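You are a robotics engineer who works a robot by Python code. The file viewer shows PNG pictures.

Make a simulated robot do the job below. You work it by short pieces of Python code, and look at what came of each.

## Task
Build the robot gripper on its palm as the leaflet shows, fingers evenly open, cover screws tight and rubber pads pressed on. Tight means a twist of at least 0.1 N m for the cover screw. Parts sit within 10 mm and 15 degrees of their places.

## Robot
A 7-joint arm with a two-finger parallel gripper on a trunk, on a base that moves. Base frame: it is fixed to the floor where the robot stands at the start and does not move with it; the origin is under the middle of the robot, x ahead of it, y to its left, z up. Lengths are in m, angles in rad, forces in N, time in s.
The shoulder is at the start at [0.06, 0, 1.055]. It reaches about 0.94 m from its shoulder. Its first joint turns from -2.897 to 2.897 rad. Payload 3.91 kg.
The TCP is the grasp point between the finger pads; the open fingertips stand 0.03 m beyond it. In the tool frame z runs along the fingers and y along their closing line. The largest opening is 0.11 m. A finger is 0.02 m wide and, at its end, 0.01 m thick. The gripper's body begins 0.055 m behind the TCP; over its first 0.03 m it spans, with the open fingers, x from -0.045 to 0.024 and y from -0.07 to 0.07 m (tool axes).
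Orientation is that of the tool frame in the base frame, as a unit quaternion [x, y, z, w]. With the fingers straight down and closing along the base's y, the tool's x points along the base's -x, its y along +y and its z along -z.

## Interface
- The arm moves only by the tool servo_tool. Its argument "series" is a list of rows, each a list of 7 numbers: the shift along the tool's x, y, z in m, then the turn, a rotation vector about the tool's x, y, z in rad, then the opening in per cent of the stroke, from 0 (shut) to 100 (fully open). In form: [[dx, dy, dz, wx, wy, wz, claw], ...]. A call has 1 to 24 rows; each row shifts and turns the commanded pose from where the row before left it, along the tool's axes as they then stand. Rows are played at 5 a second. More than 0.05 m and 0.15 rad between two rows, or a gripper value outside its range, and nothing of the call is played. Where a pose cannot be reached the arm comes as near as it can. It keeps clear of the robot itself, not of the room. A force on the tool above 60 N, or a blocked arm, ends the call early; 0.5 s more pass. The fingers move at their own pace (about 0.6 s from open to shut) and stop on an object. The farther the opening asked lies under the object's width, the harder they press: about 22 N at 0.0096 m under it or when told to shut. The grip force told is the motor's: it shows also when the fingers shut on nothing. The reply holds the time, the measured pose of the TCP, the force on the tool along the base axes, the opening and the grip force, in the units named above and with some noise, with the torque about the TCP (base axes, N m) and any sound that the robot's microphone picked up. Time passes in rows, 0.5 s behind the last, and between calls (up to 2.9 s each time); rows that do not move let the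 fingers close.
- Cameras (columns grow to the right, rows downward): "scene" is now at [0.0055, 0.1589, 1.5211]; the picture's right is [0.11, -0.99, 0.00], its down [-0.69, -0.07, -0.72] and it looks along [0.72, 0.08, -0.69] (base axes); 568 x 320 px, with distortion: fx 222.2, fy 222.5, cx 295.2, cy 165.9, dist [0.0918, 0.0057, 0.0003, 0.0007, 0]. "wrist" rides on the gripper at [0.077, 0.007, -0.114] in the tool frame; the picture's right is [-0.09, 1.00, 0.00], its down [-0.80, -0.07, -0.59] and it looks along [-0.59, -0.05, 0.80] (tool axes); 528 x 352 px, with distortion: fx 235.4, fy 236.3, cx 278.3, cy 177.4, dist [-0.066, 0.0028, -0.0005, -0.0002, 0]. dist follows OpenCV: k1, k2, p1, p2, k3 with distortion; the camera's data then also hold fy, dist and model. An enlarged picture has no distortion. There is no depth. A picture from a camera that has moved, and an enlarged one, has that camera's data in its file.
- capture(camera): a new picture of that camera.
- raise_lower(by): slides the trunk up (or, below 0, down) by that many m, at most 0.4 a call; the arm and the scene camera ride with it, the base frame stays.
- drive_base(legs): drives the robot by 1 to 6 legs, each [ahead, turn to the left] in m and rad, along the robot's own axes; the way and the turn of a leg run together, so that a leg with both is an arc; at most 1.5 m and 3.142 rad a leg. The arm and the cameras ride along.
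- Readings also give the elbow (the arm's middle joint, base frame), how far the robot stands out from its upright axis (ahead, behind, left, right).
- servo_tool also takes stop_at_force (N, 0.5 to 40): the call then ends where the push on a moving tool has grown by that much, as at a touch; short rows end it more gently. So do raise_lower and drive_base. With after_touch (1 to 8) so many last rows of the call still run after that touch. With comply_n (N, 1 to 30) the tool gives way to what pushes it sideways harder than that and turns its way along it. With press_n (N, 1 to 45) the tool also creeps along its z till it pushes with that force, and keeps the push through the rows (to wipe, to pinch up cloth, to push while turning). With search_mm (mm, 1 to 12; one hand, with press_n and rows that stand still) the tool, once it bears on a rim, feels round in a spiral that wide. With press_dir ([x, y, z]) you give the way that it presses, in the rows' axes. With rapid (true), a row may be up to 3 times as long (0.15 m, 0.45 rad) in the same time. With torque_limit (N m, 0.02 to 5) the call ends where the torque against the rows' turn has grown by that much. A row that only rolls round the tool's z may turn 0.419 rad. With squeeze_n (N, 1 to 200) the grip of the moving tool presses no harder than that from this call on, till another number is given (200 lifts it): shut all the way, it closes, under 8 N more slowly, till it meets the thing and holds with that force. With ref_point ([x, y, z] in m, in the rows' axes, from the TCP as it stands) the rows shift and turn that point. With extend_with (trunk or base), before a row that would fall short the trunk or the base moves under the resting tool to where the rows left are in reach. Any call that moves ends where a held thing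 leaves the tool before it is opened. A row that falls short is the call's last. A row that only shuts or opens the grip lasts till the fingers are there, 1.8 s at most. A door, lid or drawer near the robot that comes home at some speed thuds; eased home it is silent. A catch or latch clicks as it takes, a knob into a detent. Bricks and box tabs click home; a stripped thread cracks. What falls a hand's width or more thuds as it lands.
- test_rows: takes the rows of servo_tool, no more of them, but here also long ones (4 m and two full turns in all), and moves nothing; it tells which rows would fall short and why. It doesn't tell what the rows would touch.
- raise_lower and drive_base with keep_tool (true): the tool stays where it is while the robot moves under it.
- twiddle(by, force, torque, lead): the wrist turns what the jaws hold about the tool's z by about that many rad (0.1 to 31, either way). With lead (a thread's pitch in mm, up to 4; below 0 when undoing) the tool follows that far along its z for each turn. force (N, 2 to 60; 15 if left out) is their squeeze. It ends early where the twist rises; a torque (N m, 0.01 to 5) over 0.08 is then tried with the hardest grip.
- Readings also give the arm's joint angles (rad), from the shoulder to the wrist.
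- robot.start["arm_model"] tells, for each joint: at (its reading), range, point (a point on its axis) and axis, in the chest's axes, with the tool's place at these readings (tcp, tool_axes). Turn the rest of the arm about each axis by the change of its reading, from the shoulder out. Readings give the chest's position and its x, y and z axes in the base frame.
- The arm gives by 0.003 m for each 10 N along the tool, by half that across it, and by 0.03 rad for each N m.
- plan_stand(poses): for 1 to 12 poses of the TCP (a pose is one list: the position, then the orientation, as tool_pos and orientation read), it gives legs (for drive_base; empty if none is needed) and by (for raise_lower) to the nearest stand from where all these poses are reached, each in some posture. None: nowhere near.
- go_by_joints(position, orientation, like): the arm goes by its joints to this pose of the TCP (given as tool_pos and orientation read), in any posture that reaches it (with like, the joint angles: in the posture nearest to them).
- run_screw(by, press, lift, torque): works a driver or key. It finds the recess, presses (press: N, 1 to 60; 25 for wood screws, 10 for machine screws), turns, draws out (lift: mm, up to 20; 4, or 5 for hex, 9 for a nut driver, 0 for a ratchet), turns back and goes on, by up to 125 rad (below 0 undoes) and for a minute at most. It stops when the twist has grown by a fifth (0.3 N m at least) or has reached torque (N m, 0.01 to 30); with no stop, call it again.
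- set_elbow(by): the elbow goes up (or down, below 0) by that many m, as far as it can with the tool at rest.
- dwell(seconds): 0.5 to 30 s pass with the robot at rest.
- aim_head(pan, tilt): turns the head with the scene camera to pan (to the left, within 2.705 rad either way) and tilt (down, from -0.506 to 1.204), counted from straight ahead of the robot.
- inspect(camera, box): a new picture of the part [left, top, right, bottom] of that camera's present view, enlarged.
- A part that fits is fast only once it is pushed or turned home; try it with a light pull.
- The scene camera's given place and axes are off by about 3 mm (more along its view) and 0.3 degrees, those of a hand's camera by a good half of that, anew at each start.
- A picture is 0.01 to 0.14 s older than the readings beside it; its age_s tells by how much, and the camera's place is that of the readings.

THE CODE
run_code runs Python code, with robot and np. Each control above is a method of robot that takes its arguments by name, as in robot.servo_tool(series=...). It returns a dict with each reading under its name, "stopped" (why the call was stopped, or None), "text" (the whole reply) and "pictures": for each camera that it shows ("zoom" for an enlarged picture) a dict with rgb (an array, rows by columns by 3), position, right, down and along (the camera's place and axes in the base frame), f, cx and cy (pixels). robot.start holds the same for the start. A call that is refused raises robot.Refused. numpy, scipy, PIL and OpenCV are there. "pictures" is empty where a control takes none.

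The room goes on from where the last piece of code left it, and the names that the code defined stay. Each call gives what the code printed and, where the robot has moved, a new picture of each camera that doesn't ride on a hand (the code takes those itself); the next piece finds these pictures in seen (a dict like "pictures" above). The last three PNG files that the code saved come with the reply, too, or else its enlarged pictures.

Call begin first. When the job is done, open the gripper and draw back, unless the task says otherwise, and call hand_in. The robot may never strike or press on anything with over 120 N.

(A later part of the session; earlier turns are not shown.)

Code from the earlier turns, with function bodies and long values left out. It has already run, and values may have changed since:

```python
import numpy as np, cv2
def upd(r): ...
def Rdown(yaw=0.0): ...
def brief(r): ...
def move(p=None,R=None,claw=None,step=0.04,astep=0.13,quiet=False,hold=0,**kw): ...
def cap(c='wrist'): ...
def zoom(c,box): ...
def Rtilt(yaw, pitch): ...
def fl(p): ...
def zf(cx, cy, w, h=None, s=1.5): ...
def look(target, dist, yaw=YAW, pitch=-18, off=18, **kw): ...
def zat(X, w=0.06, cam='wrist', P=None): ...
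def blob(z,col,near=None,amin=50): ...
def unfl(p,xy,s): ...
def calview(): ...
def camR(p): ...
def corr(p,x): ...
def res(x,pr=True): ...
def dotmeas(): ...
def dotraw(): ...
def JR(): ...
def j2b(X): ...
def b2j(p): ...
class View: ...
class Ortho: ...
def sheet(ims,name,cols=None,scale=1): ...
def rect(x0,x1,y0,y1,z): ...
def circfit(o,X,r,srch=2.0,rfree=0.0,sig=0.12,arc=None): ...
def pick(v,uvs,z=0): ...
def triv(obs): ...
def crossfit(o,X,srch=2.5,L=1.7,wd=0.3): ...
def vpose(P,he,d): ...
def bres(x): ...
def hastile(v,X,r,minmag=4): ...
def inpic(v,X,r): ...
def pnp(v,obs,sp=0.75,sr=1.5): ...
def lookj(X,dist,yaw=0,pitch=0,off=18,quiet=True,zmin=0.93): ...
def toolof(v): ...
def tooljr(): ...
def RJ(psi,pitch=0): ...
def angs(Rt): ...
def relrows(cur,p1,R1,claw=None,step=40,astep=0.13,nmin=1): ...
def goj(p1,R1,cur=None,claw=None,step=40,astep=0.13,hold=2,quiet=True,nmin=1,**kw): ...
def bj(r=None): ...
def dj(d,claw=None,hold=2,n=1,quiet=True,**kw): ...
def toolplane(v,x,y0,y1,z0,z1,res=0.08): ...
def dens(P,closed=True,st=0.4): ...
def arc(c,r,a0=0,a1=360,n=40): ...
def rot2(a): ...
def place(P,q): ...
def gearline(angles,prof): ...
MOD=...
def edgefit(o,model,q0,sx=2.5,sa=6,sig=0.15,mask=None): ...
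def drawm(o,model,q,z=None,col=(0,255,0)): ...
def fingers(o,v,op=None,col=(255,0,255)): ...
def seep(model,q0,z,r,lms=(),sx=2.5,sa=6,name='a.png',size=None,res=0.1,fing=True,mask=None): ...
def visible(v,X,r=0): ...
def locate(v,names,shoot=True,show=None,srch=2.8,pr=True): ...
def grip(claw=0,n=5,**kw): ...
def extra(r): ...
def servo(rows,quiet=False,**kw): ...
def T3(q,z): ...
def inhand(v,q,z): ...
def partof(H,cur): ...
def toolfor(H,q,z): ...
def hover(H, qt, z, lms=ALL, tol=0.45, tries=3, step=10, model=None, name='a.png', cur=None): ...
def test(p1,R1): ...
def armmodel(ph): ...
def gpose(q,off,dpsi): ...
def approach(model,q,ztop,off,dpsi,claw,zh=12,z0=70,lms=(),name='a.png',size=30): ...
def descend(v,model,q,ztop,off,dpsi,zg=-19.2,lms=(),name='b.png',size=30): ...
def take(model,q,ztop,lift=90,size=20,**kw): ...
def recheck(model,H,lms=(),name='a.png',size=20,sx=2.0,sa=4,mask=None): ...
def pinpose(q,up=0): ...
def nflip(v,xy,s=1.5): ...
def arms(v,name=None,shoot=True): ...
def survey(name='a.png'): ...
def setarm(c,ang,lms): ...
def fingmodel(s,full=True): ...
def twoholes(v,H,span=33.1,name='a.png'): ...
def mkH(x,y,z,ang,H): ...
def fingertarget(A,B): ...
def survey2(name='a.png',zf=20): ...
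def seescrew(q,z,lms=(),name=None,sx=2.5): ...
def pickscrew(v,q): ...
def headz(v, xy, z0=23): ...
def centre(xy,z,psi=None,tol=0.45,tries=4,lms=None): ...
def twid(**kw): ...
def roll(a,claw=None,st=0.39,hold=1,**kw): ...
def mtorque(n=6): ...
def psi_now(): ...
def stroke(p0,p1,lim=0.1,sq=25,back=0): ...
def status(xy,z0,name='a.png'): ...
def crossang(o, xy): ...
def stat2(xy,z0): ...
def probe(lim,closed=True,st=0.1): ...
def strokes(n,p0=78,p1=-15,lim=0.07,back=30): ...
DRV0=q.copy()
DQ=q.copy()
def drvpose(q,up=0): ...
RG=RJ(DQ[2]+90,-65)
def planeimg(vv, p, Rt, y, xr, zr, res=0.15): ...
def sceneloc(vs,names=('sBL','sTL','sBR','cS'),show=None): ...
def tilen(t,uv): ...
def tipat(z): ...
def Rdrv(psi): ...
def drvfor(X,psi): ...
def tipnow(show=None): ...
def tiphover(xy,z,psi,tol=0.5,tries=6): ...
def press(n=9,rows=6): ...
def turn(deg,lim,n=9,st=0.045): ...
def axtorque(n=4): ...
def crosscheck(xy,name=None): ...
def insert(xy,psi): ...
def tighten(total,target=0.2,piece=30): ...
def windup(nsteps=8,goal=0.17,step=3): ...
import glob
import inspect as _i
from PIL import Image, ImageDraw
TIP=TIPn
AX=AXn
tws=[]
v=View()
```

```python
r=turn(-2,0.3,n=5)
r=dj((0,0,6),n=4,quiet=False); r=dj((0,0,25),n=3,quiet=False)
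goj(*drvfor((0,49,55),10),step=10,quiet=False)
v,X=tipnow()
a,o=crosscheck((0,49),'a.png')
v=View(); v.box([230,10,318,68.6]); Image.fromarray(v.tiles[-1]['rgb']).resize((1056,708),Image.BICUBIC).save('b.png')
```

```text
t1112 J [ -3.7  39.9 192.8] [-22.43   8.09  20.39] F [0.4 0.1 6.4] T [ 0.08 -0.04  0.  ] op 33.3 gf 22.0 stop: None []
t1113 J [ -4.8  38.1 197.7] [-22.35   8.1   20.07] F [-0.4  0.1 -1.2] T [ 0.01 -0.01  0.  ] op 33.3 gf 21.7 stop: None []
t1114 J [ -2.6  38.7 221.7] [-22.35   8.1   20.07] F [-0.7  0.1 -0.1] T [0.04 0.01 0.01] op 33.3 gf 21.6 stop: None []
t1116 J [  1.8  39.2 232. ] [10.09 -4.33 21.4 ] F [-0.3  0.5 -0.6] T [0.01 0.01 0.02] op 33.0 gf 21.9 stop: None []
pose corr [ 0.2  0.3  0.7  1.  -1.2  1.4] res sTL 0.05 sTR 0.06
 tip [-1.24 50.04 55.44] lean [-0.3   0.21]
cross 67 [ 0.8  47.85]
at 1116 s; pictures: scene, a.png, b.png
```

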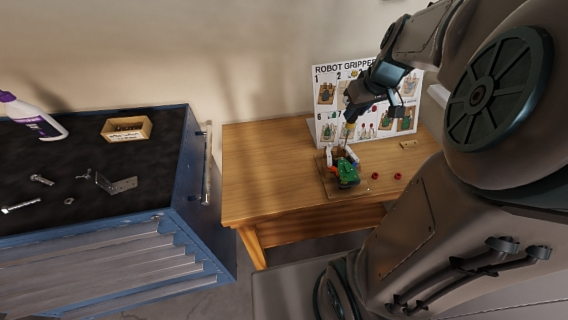

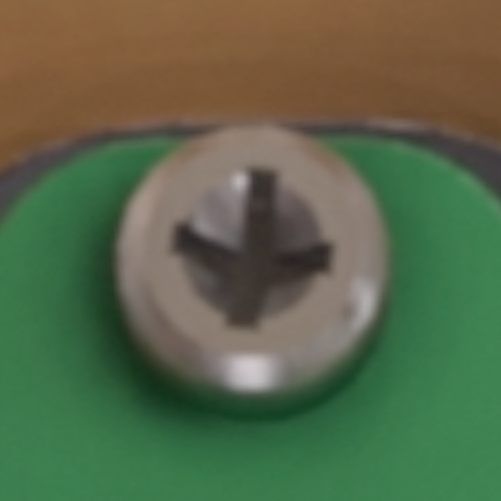

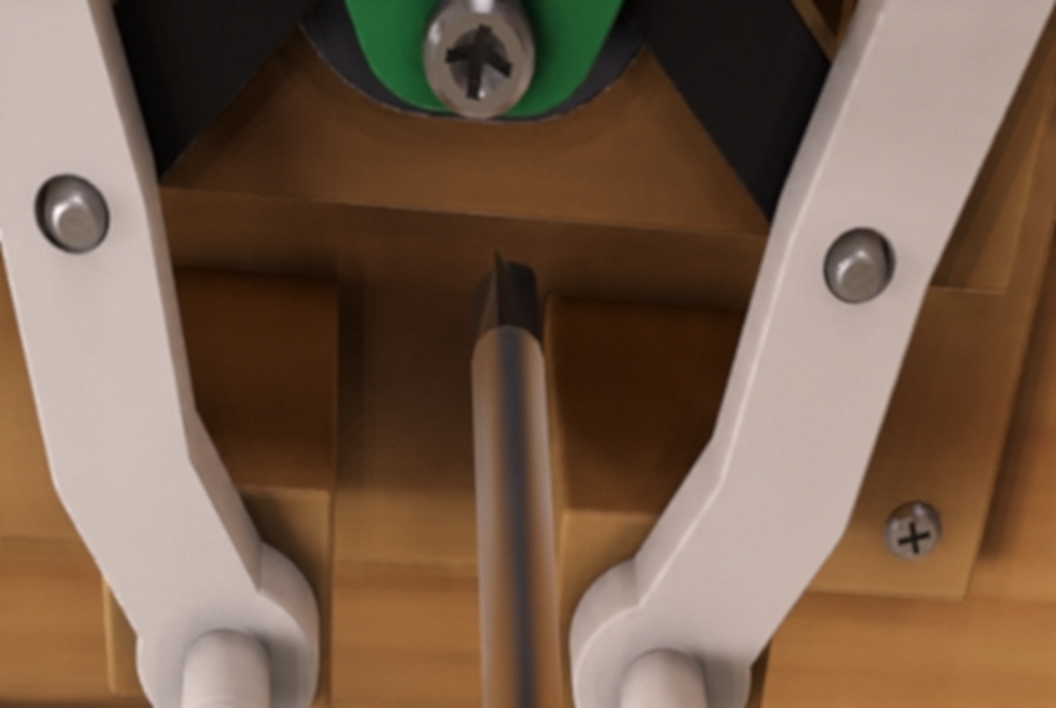

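```python
print(MOD['drv'][0].min(0),MOD['drv'][0].max(0),len(MOD['drv']), MOD['drvh'][0].min(0),MOD['drvh'][0].max(0))
print('RG',angs(RG),RG@AX, drvpose(DQ))
r=goj((-100,45,235),RJ(0,22),step=20,quiet=False); print(r['joint angles'])
r=goj((-200,70,215),RJ(-50,22),step=20,quiet=False); print(r['joint angles'],r['elbow'])
r=goj((-215,80,205),RJ(-100,22),step=20,quiet=False); print(r['joint angles'],r['elbow'])
```

```text
[ 8.  12.6] [97.  16.7] 5 [ 8.  12.2] [97. 16.]
RG [-144.93  -29.83   42.5 ] [-0.5791  0.8137 -0.0501] [-261.133   109.2849  -24.1793]
t1117 J [-100.3   44.5  233.9] [-0.   -0.08 21.75] F [ 0.2 -0.  -1.3] T [0.04 0.   0.01] op 32.8 gf 22.3 stop: None []
[-0.18, -0.138, -0.218, 2.138, -0.021, 0.752, -0.024]
t1119 J [-201.9   65.8  215.6] [-49.64  16.29  13.79] F [ 0.2  0.5 -0.6] T [ 0.01  0.03 -0.03] op 32.8 gf 22.3 stop: None []
[-0.264, 0.077, 0.103, 1.962, -0.435, 1.019, 1.454] [0.3051, 0.2442, 1.4287]
t1121 J [-214.5   84.7  203.9] [-100.15   21.39   -4.18] F [-0.1 -0.3 -1.2] T [-0.05 -0.01  0.  ] op 32.8 gf 22.8 stop: None []
[-0.335, 0.302, 0.028, 1.702, -0.342, 1.367, 2.225] [0.3777, 0.2829, 1.4059]
at 1121 s; pictures: scene
```

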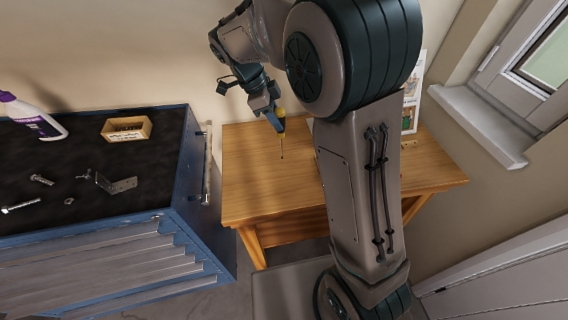

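```python
r=goj((-230,90,200),RJ(-145,22),step=20,quiet=False); print(r['joint angles'],r['elbow'])
print(test((-240,95,150),RJ(-145,-20)))
print(test((-255,105,80),RG))
```

```text
t1123 J [-230.4   88.9  200.8] [-145.19   12.22  -17.67] F [-1.2  0.5  0. ] T [-0.03 -0.02  0.  ] op 32.8 gf 21.7 stop: None []
[-0.356, 0.421, -0.087, 1.531, -0.084, 1.555, 2.827] [0.4149, 0.3021, 1.3815]
[-240   95  150] every row is in reach
{'stopped': None, 'text': 'every row is in reach', 'every row is in reach': '', 'pictures': {}}
[-255  105   80] every row is in reach
{'stopped': None, 'text': 'every row is in reach', 'every row is in reach': '', 'pictures': {}}
at 1123 s; pictures: scene
```

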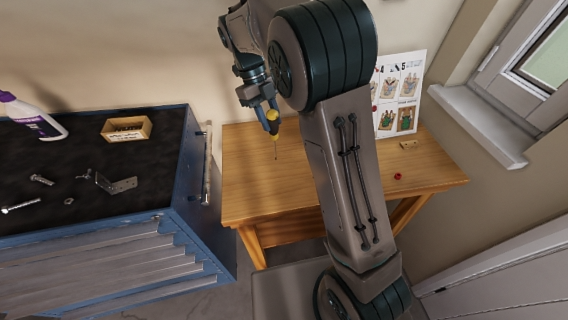

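```python
r=goj((-240,95,180),RJ(-145,-20),step=20,astep=0.1,quiet=False); print(r['joint angles'],r['elbow'])
r=goj((-255,105,120),RG,step=15,astep=0.1,quiet=False); print(r['joint angles'],r['elbow'])
r=goj(drvpose(DQ,60),RG,step=15,quiet=False); print(r['joint angles'],r['elbow'])
v=View(); Image.fromarray(v.P['rgb']).resize((1056,704)).save('b.png')
```

```text
t1125 J [-237.1   94.8  180.7] [-145.17  -11.39   16.07] F [ 0.3 -0.1 -0.1] T [-0.05 -0.01  0.  ] op 32.8 gf 22.1 stop: None []
[-0.248, 0.115, -0.059, 2.016, 0.232, 0.7, 2.576] [0.3202, 0.2415, 1.4282]
t1127 J [-254.8  106.3  121. ] [-144.71  -29.92   42.43] F [-0.4 -0.7 -0.7] T [-0.03 -0.06  0.  ] op 32.8 gf 21.8 stop: None []
[-0.047, 0.255, 0.049, 2.471, 2.464, 0.782, 0.267] [0.3765, 0.2415, 1.411]
t1129 J [-261.5  108.    34.7] [-145.2   -29.7    42.73] F [ 0.7 -0.6 -1.2] T [-0.04 -0.04  0.03] op 32.8 gf 21.9 stop: None []
[-0.089, 0.534, 0.026, 2.475, 2.621, 1.018, 0.061] [0.4638, 0.268, 1.3632]
at 1129 s; pictures: scene, b.png
```

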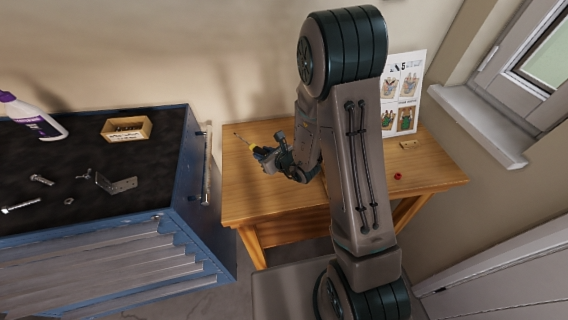

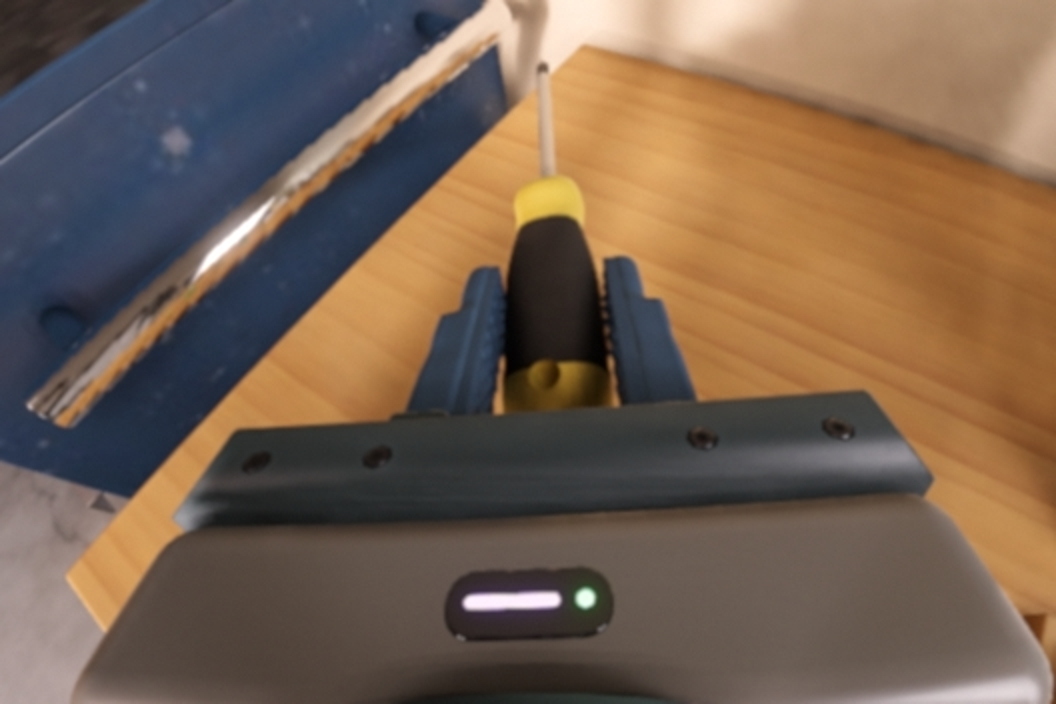

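```python
r=goj(drvpose(DQ,12),RG,step=10,quiet=False,stop_at_force=6)
r=dj((0,0,-18),n=18,hold=0,stop_at_force=3,quiet=False)
print(mtorque(3))
v=View(); Image.fromarray(v.P['rgb']).resize((1056,704)).save('b.png')
s=View('scene'); s.box([215,110,345,190]); Image.fromarray(s.tiles[-1]['rgb']).resize((1136,640)).save('a.png')
```

```text
t1132 J [-261.8  109.6  -12.5] [-144.77  -30.     42.43] F [-0.  -0.3 -0.3] T [ 0.   -0.04  0.01] op 32.8 gf 21.9 stop: None []
t1135 J [-264.   109.7  -23.2] [-144.71  -30.04   42.44] F [-0.1  0.2  0.4] T [-0.02  0.01 -0.02] op 32.8 gf 22.2 stop: stopped in row 13: the force on the tool changed by as much as was asked; the commanded pose now lies on the row's line, as far along as the tool got []
(array([-0.026,  0.004,  0.04 ]), array([-0.9,  0.1,  0.7]))
at 1136 s; pictures: scene, b.png, a.png
```

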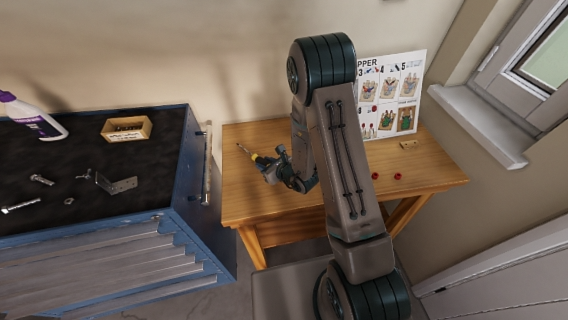

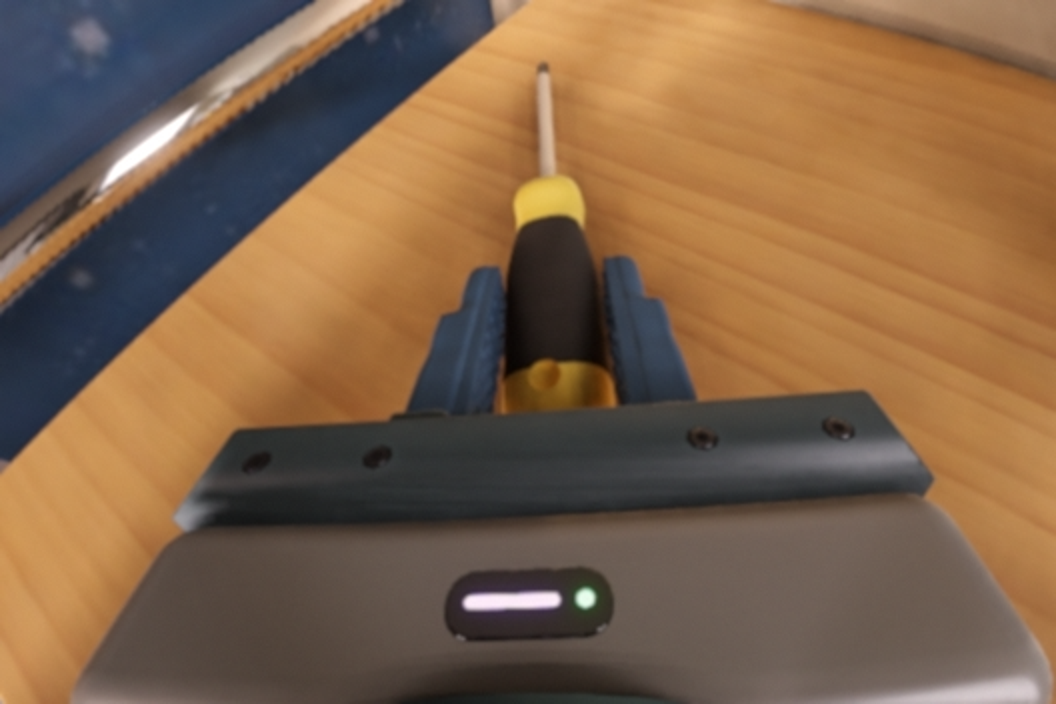

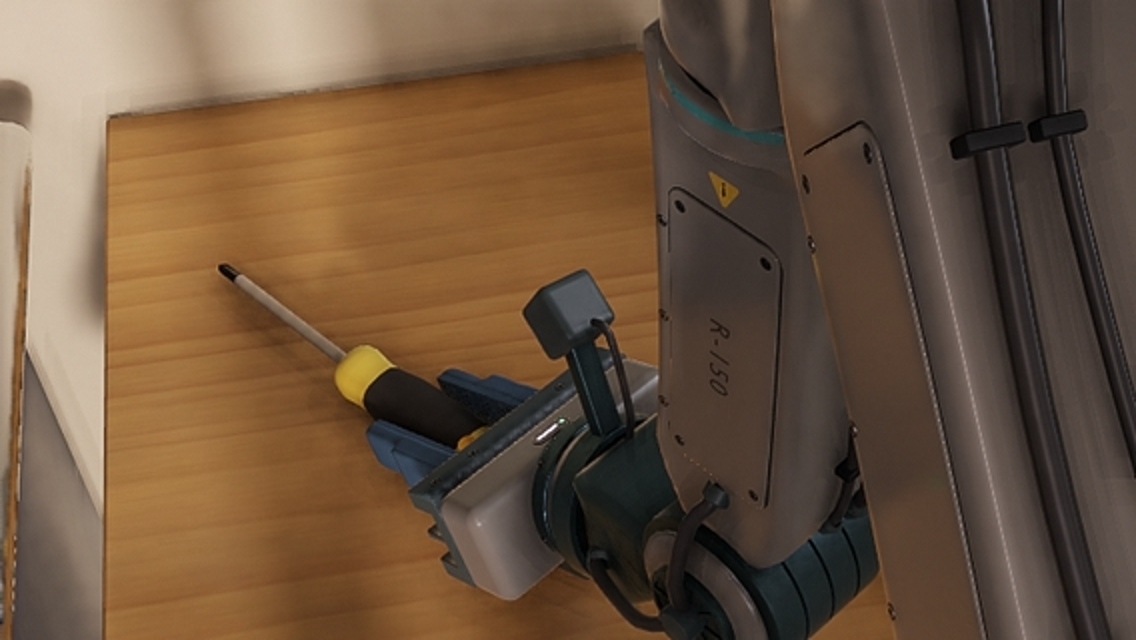

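```python
r=servo([[0,0,0,0,0,0,c] for c in (26.,29.,32.,35.,38.,42.,42.,42.)],quiet=True); bj(r)
r=upd(robot.dwell(seconds=1.5))
v=View(); Image.fromarray(v.P['rgb']).resize((1056,704)).save('a.png')
r=dj((0,0,25),n=5,quiet=False,stop_at_force=5)
r=dj((0,0,60),n=4,quiet=False)
v=View(); Image.fromarray(v.P['rgb']).resize((1056,704)).save('b.png')
```

```text
t1138 J [-261.9  109.7  -24.6] [-144.71  -30.04   42.44] F [-0.3 -0.7  0.3] T [-0.01  0.01  0.02] op 46.4 gf 0.0 stop: None []
t1141 J [-262.6  110.5    2.1] [-144.71  -30.04   42.44] F [ 0.5  0.8 -0.4] T [-0.01  0.    0.03] op 46.4 gf 0.1 stop: None []
t1143 J [-263.3  110.    61.6] [-144.68  -30.04   42.39] F [-0.6  0.4 -0.5] T [ 0.02 -0.01 -0.01] op 46.4 gf 0.0 stop: None []
at 1143 s; pictures: scene, a.png, b.png
```

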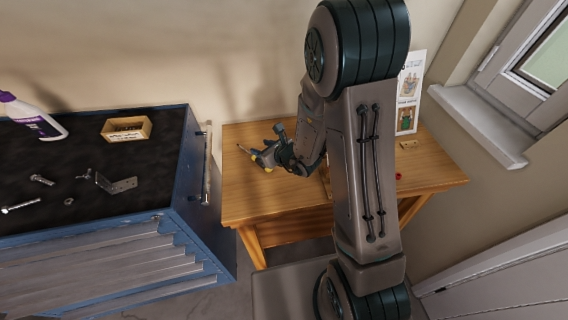

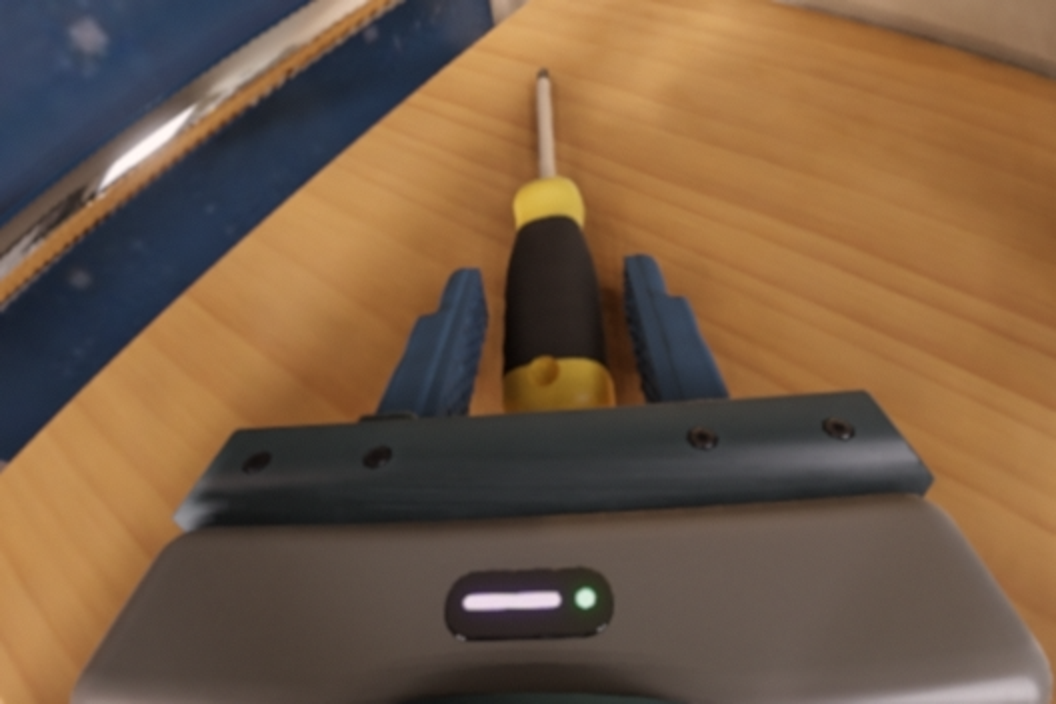

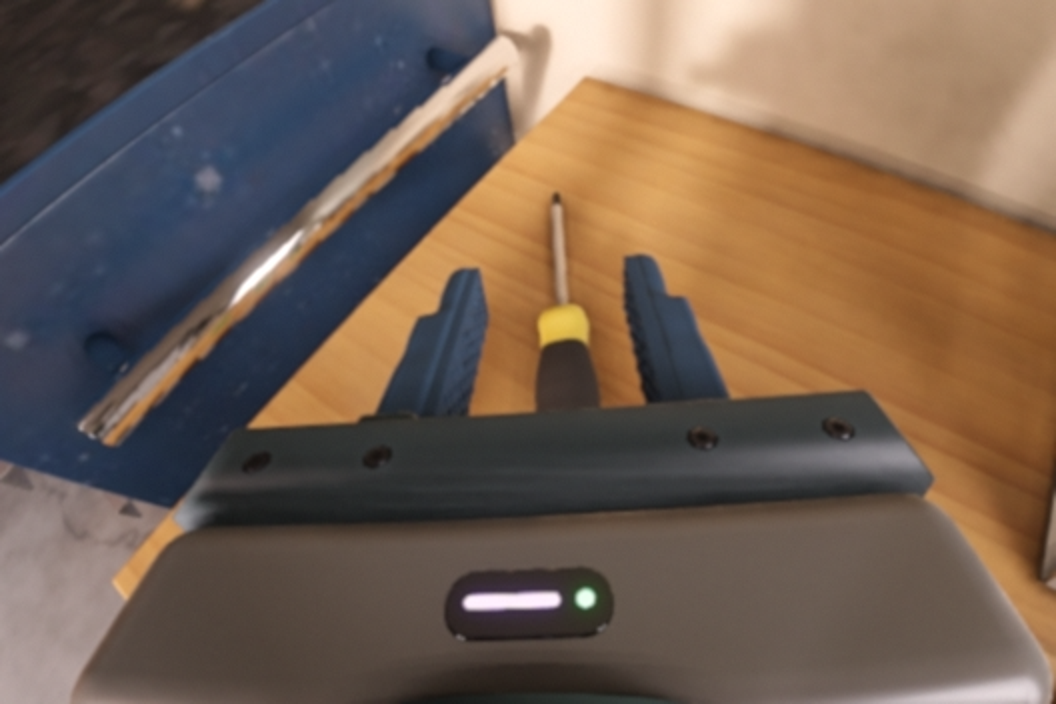

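```python
r=goj((-255,105,120),RG,step=15,quiet=False); print(r['joint angles'],r['elbow'])
print(test((-260,115,120),RJ(-145,0))['text'])
r=goj((-250,105,150),RJ(-145,-25),step=15,astep=0.08,quiet=False); print(r['joint angles'],r['elbow'])
r=goj((-270,125,100),RJ(-145,0),step=15,astep=0.08,quiet=False); print(r['joint angles'],r['elbow'])
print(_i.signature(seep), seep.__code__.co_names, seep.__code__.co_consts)
```

```text
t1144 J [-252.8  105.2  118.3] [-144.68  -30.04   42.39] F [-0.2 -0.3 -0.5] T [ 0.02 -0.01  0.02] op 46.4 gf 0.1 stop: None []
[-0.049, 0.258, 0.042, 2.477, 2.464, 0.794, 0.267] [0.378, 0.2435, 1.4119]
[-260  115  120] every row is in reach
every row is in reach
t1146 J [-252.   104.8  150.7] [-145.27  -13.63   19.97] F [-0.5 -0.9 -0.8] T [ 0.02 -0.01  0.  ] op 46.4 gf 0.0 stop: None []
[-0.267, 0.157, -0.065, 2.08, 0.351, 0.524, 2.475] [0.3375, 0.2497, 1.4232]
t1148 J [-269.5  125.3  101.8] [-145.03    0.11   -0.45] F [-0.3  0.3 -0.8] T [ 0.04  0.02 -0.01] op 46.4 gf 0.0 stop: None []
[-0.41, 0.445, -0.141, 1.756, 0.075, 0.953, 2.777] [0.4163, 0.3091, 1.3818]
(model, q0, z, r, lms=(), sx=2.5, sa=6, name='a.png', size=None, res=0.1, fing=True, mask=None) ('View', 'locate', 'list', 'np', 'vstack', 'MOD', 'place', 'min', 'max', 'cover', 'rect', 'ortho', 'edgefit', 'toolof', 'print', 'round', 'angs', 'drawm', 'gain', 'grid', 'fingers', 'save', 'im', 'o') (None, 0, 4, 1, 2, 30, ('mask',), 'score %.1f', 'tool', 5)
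at 1148 s; pictures: scene
```

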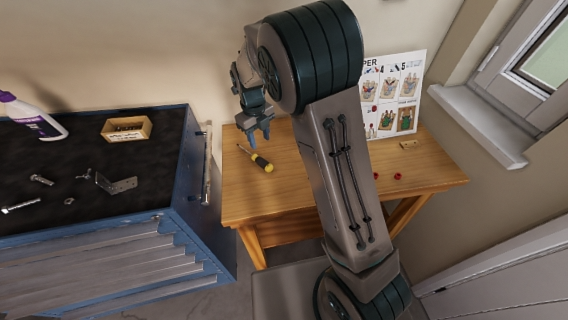

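```python
g=place((52,0),DQ); r=goj((g[0],g[1],30),-145,claw=45,step=15,quiet=False)
v,q,sc=seep('drvh',DQ,-33.6,0,sx=5,sa=5,size=60,res=0.2)
```

```text
t1150 J [-274.2  127.    29.1] [-145.03   -0.28    0.17] F [ 0.5 -0.3 -0.4] T [-0.02  0.   -0.03] op 49.3 gf 0.0 stop: None []
drvh [-246.36   85.96  124.99] score 7.4 tool [-274.92  128.2    28.56] [-145.11   -0.33    0.21]
at 1149 s; pictures: scene, a.png
```

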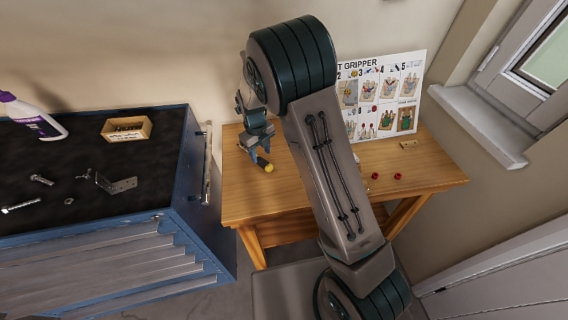

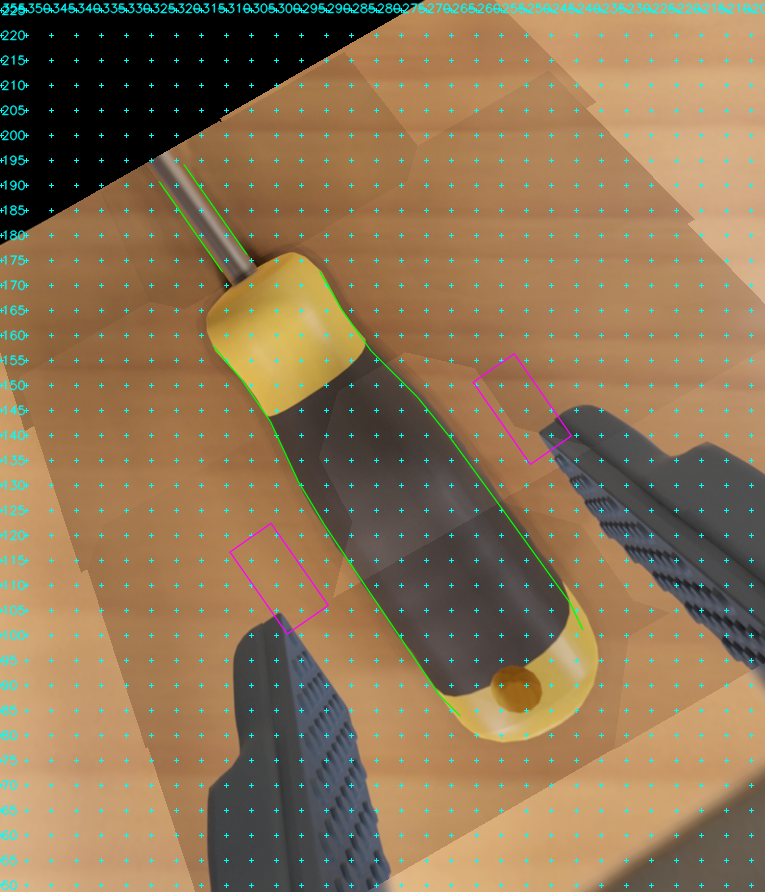

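```python
g=place((52,0),q); r=goj((g[0],g[1],-15),q[2]-270,toolof(v),step=6,stop_at_force=5,quiet=False)
grip(0,6)
r=dj((0,0,12),n=3,quiet=False); r=dj((0,0,30),n=3,quiet=False)
g0=place((52,0),DRV0); print(g0,DRV0[2]-270)
r=goj((g0[0],g0[1],27),DRV0[2]-270,step=12,astep=0.1,quiet=False); print(r['joint angles'])
v=View(); Image.fromarray(v.P['rgb']).resize((1056,704)).save('b.png')
```

```text
t1152 J [-274.8  129.   -12.9] [-145.14    0.22    0.05] F [-0.9 -0.5  0.3] T [-0.03 -0.01  0.01] op 49.3 gf 0.0 stop: None []
t1153 J [-275.   129.   -13.1] [-144.78    0.25   -0.06] F [ 0.1 -0.5  1. ] T [-0.    0.04  0.01] op 32.8 gf 22.1 stop: None []
  >> mean force: [-0.26, -0.07, -0.02]
t1154 J [-274.4  129.4   -2.4] [-144.78    0.25   -0.06] F [ 0.4  0.9 -0.8] T [-0.03 -0.04 -0.02] op 32.8 gf 21.9 stop: None []
t1156 J [-272.9  127.6   29.6] [-144.78    0.25   -0.06] F [ 0.6  0.3 -0.8] T [-0.04 -0.02  0.  ] op 32.8 gf 21.9 stop: None []
[-158.7681  213.1568] -82.7531162871901
t1159 J [-161.5  212.3   25.2] [-82.99  -0.08   0.08] F [-0.6  0.2 -0.6] T [ 0.02 -0.02  0.02] op 32.8 gf 22.4 stop: None []
[0.024, 0.693, 0.136, 1.569, -0.108, 0.887, 1.602]
at 1159 s; pictures: scene, b.png
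```

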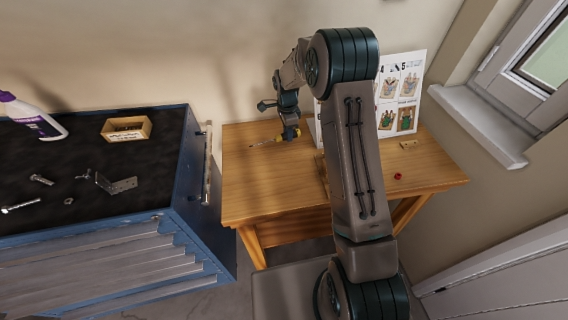

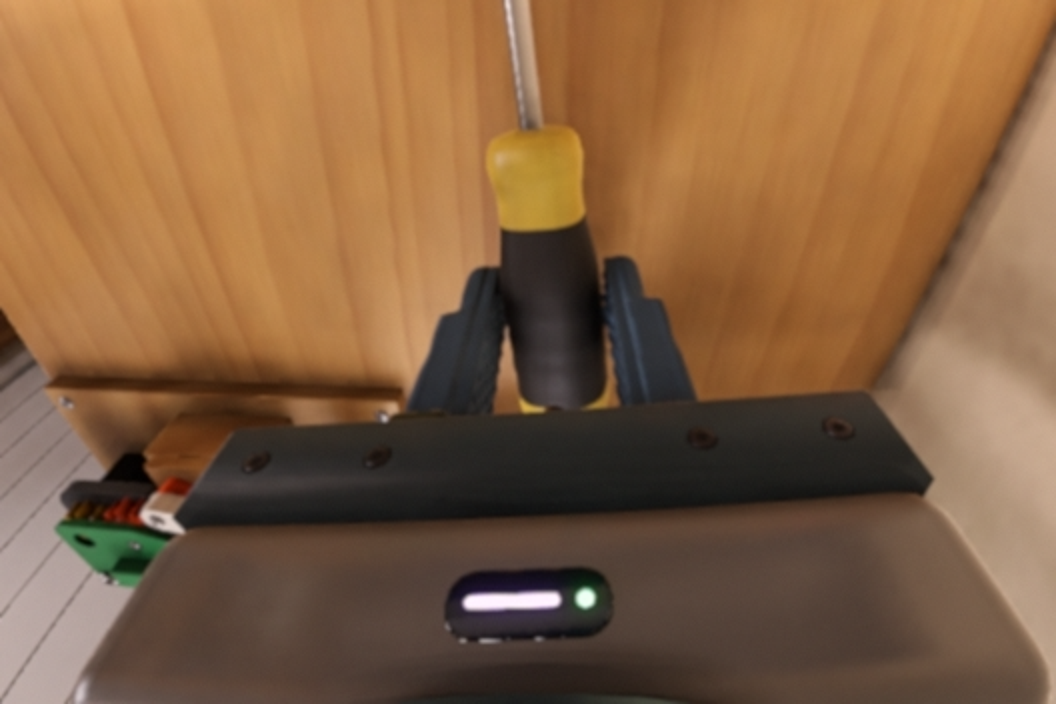

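```python
r=goj((g0[0],g0[1],-4),DRV0[2]-270,step=8,quiet=False,stop_at_force=5)
r=dj((0,0,-15),n=15,hold=0,stop_at_force=3,quiet=False)
r=servo([[0,0,0,0,0,0,c] for c in (26.,29.,32.,35.,38.,44.,44.,44.)],quiet=True); bj(r)
r=upd(robot.dwell(seconds=1.0))
r=dj((0,0,45),n=6,quiet=False,stop_at_force=5)
v,q,sc=seep('drvh',DRV0,-33.6,0,sx=5,sa=5,size=60,res=0.2); print('vs start',(q-DRV0).round(1))
r=dj((0,0,90),n=4,quiet=False)
```

```text
t1161 J [-158.1  213.2   -3.3] [-82.57   0.08  -0.08] F [-0.8  0.5 -1.3] T [ 0.03 -0.03 -0.01] op 32.8 gf 22.0 stop: None []
t1164 J [-157.9  213.3  -13.2] [-82.57   0.08  -0.08] F [ 0.  -0.4  0.1] T [ 0.   -0.05  0.  ] op 32.8 gf 22.0 stop: stopped in row 14: the force on the tool changed by as much as was asked; the commanded pose now lies on the row's line, as far along as the tool got []
t1166 J [-158.4  213.6  -13.6] [-82.57   0.08  -0.08] F [ 0.1 -0.3 -0.3] T [ 0.02 -0.   -0.02] op 47.7 gf 0.1 stop: None []
t1170 J [-158.4  215.    30.7] [-82.57   0.08  -0.08] F [0.1 0.1 0.2] T [-0.02  0.    0.01] op 47.7 gf 0.0 stop: None []
drvh [-108.35  220.18  188.01] score 8.7 tool [-159.36  213.7    30.43] [-82.51  -0.07  -0.  ]
vs start [-1.2  0.5  0.8]
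t1171 J [-158.8  215.   122.8] [-82.57   0.08  -0.08] F [-0.4 -0.8  0. ] T [-0.02 -0.01  0.03] op 47.7 gf 0.0 stop: None []
at 1171 s; pictures: scene, a.png
```

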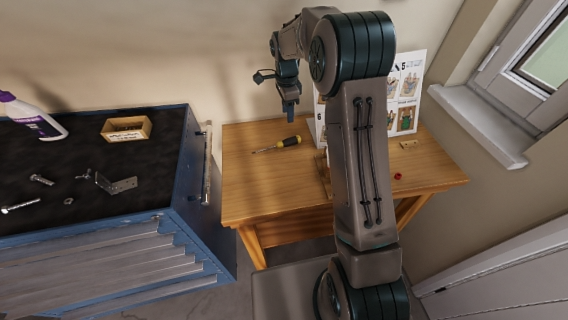

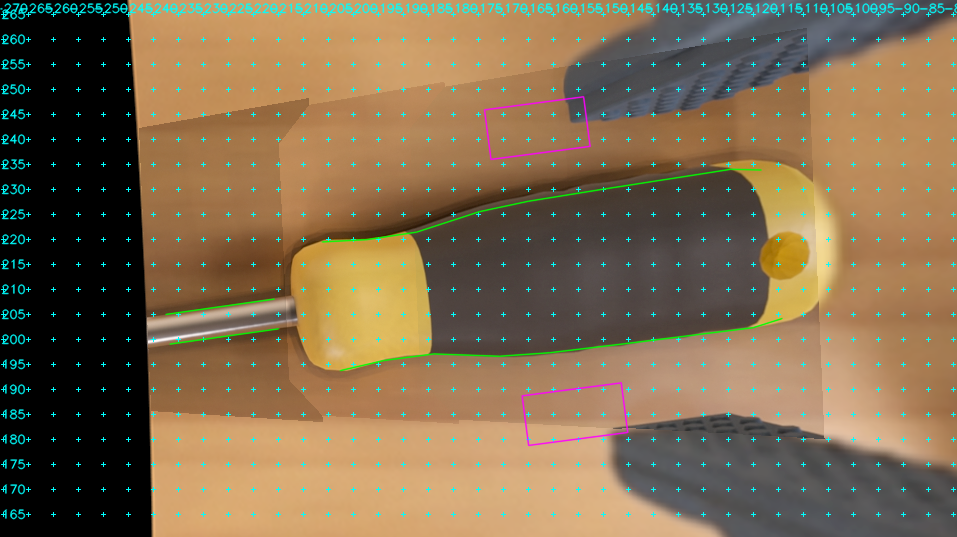

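```python
r=goj((-130,90,140),-40,step=20,quiet=False)
r=goj((-20,40,140),0,step=20,quiet=False)
v,qL,qR=survey2('a.png'); bj()
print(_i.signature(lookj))
Image.fromarray(v.P['rgb']).resize((1056,704)).save('b.png')
print([f for f in sorted(glob.glob('*.png')) if 'zoom' not in f and 'scene' not in f][:60])
```

```text
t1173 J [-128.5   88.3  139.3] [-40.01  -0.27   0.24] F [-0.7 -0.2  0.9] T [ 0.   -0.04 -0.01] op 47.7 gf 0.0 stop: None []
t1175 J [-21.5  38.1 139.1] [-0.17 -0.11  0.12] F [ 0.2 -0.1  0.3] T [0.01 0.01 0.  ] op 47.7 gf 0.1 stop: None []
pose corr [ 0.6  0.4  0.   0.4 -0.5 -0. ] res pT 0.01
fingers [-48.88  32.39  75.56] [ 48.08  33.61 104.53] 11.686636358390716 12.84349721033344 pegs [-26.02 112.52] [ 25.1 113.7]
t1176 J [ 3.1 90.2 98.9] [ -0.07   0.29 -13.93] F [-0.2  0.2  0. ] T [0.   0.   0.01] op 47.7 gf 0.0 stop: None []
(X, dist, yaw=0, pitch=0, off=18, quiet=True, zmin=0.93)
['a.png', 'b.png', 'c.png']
at 1176 s; pictures: scene, a.png, b.png
```

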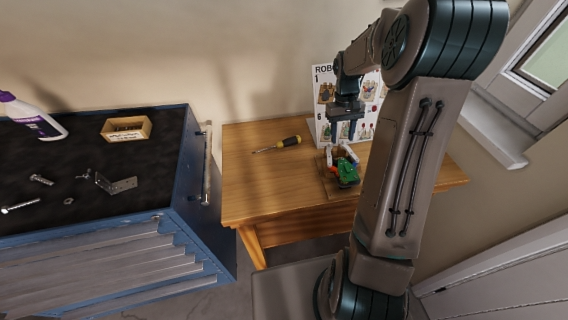

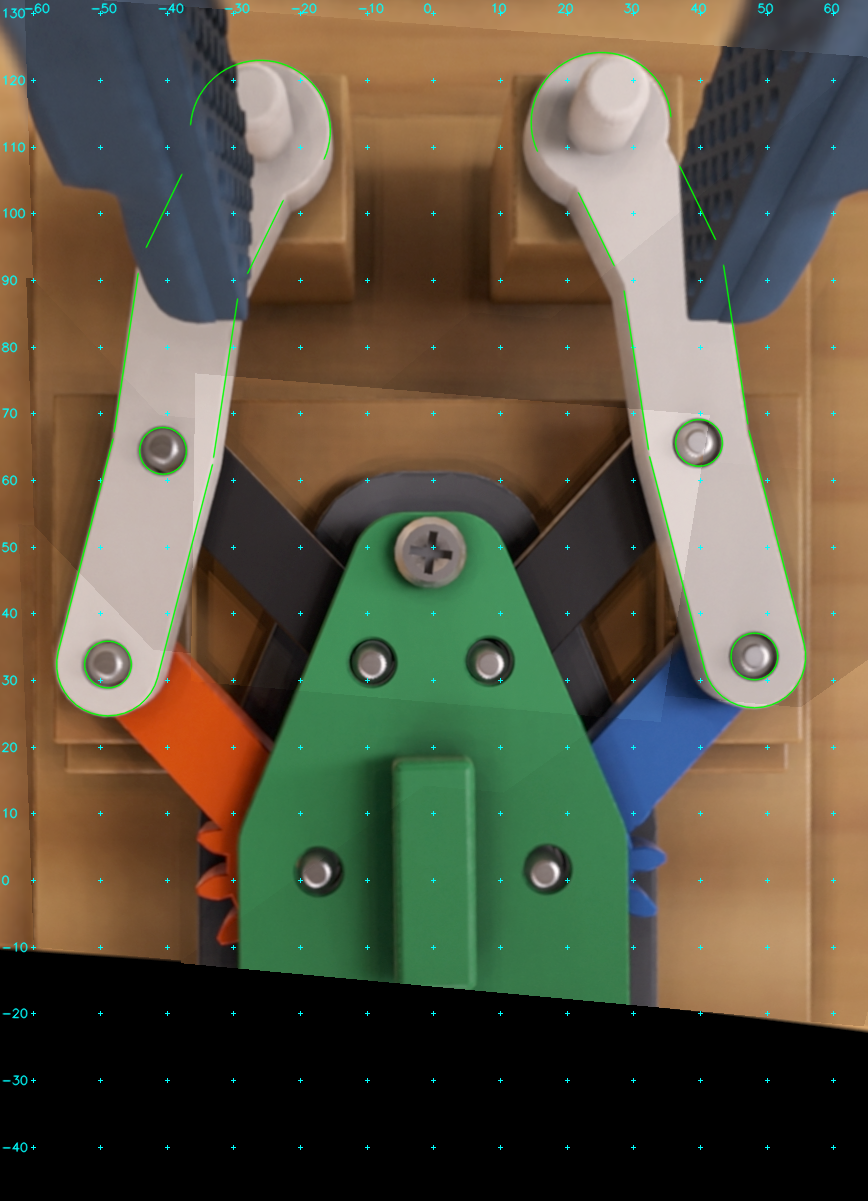

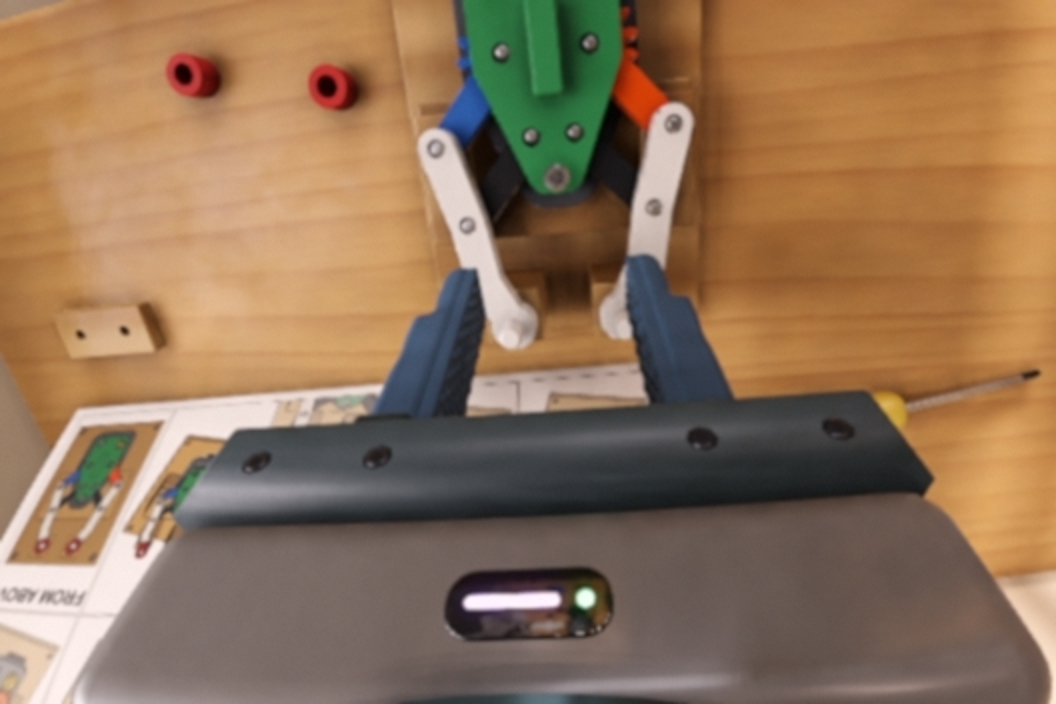

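```python
r=goj((130,70,140),RJ(0,30),claw=100,step=20,quiet=False)
v=View(); Image.fromarray(v.P['rgb']).resize((1056,704)).rotate(180).save('b.png')
```

```text
t1178 J [127.5  70.2 140.8] [ 0.19  0.02 28.64] F [-0.2  0.8 -0.1] T [ 0.02 -0.05 -0.04] op 110.2 gf 0.0 stop: None []
at 1178 s; pictures: scene, b.png
```

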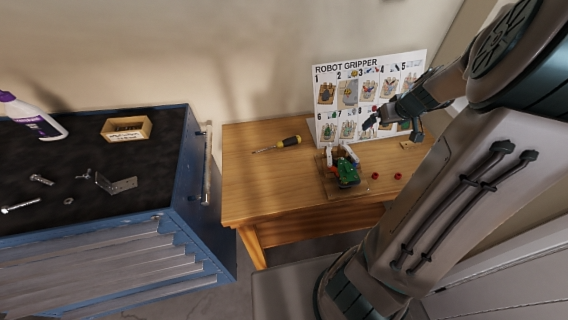

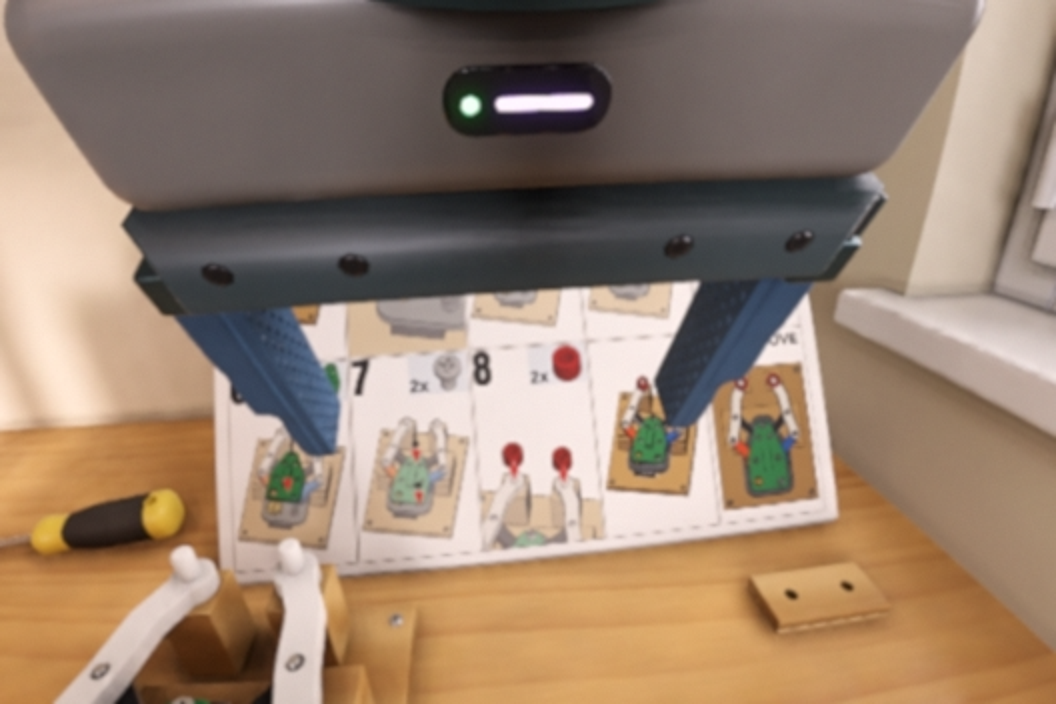

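```python
def rb(x0,y0,x1,y1): return [528-x1/2,352-y1/2,528-x0/2,352-y0/2]
t1=v.box(rb(420,330,680,503)); t1b=v.box(rb(450,420,650,553))
r=goj((190,70,140),RJ(0,32),step=20)
v=View(); Image.fromarray(v.P['rgb']).resize((1056,704)).rotate(180).save('c.png')
t2=v.box(rb(470,350,740,530))
Image.fromarray(t1b['rgb']).resize((1056,704),Image.BICUBIC).rotate(180).save('a.png')
Image.fromarray(t2['rgb']).resize((1056,704),Image.BICUBIC).rotate(180).save('b.png')
```

```text
at 1179 s; pictures: scene, c.png, a.png, b.png
```

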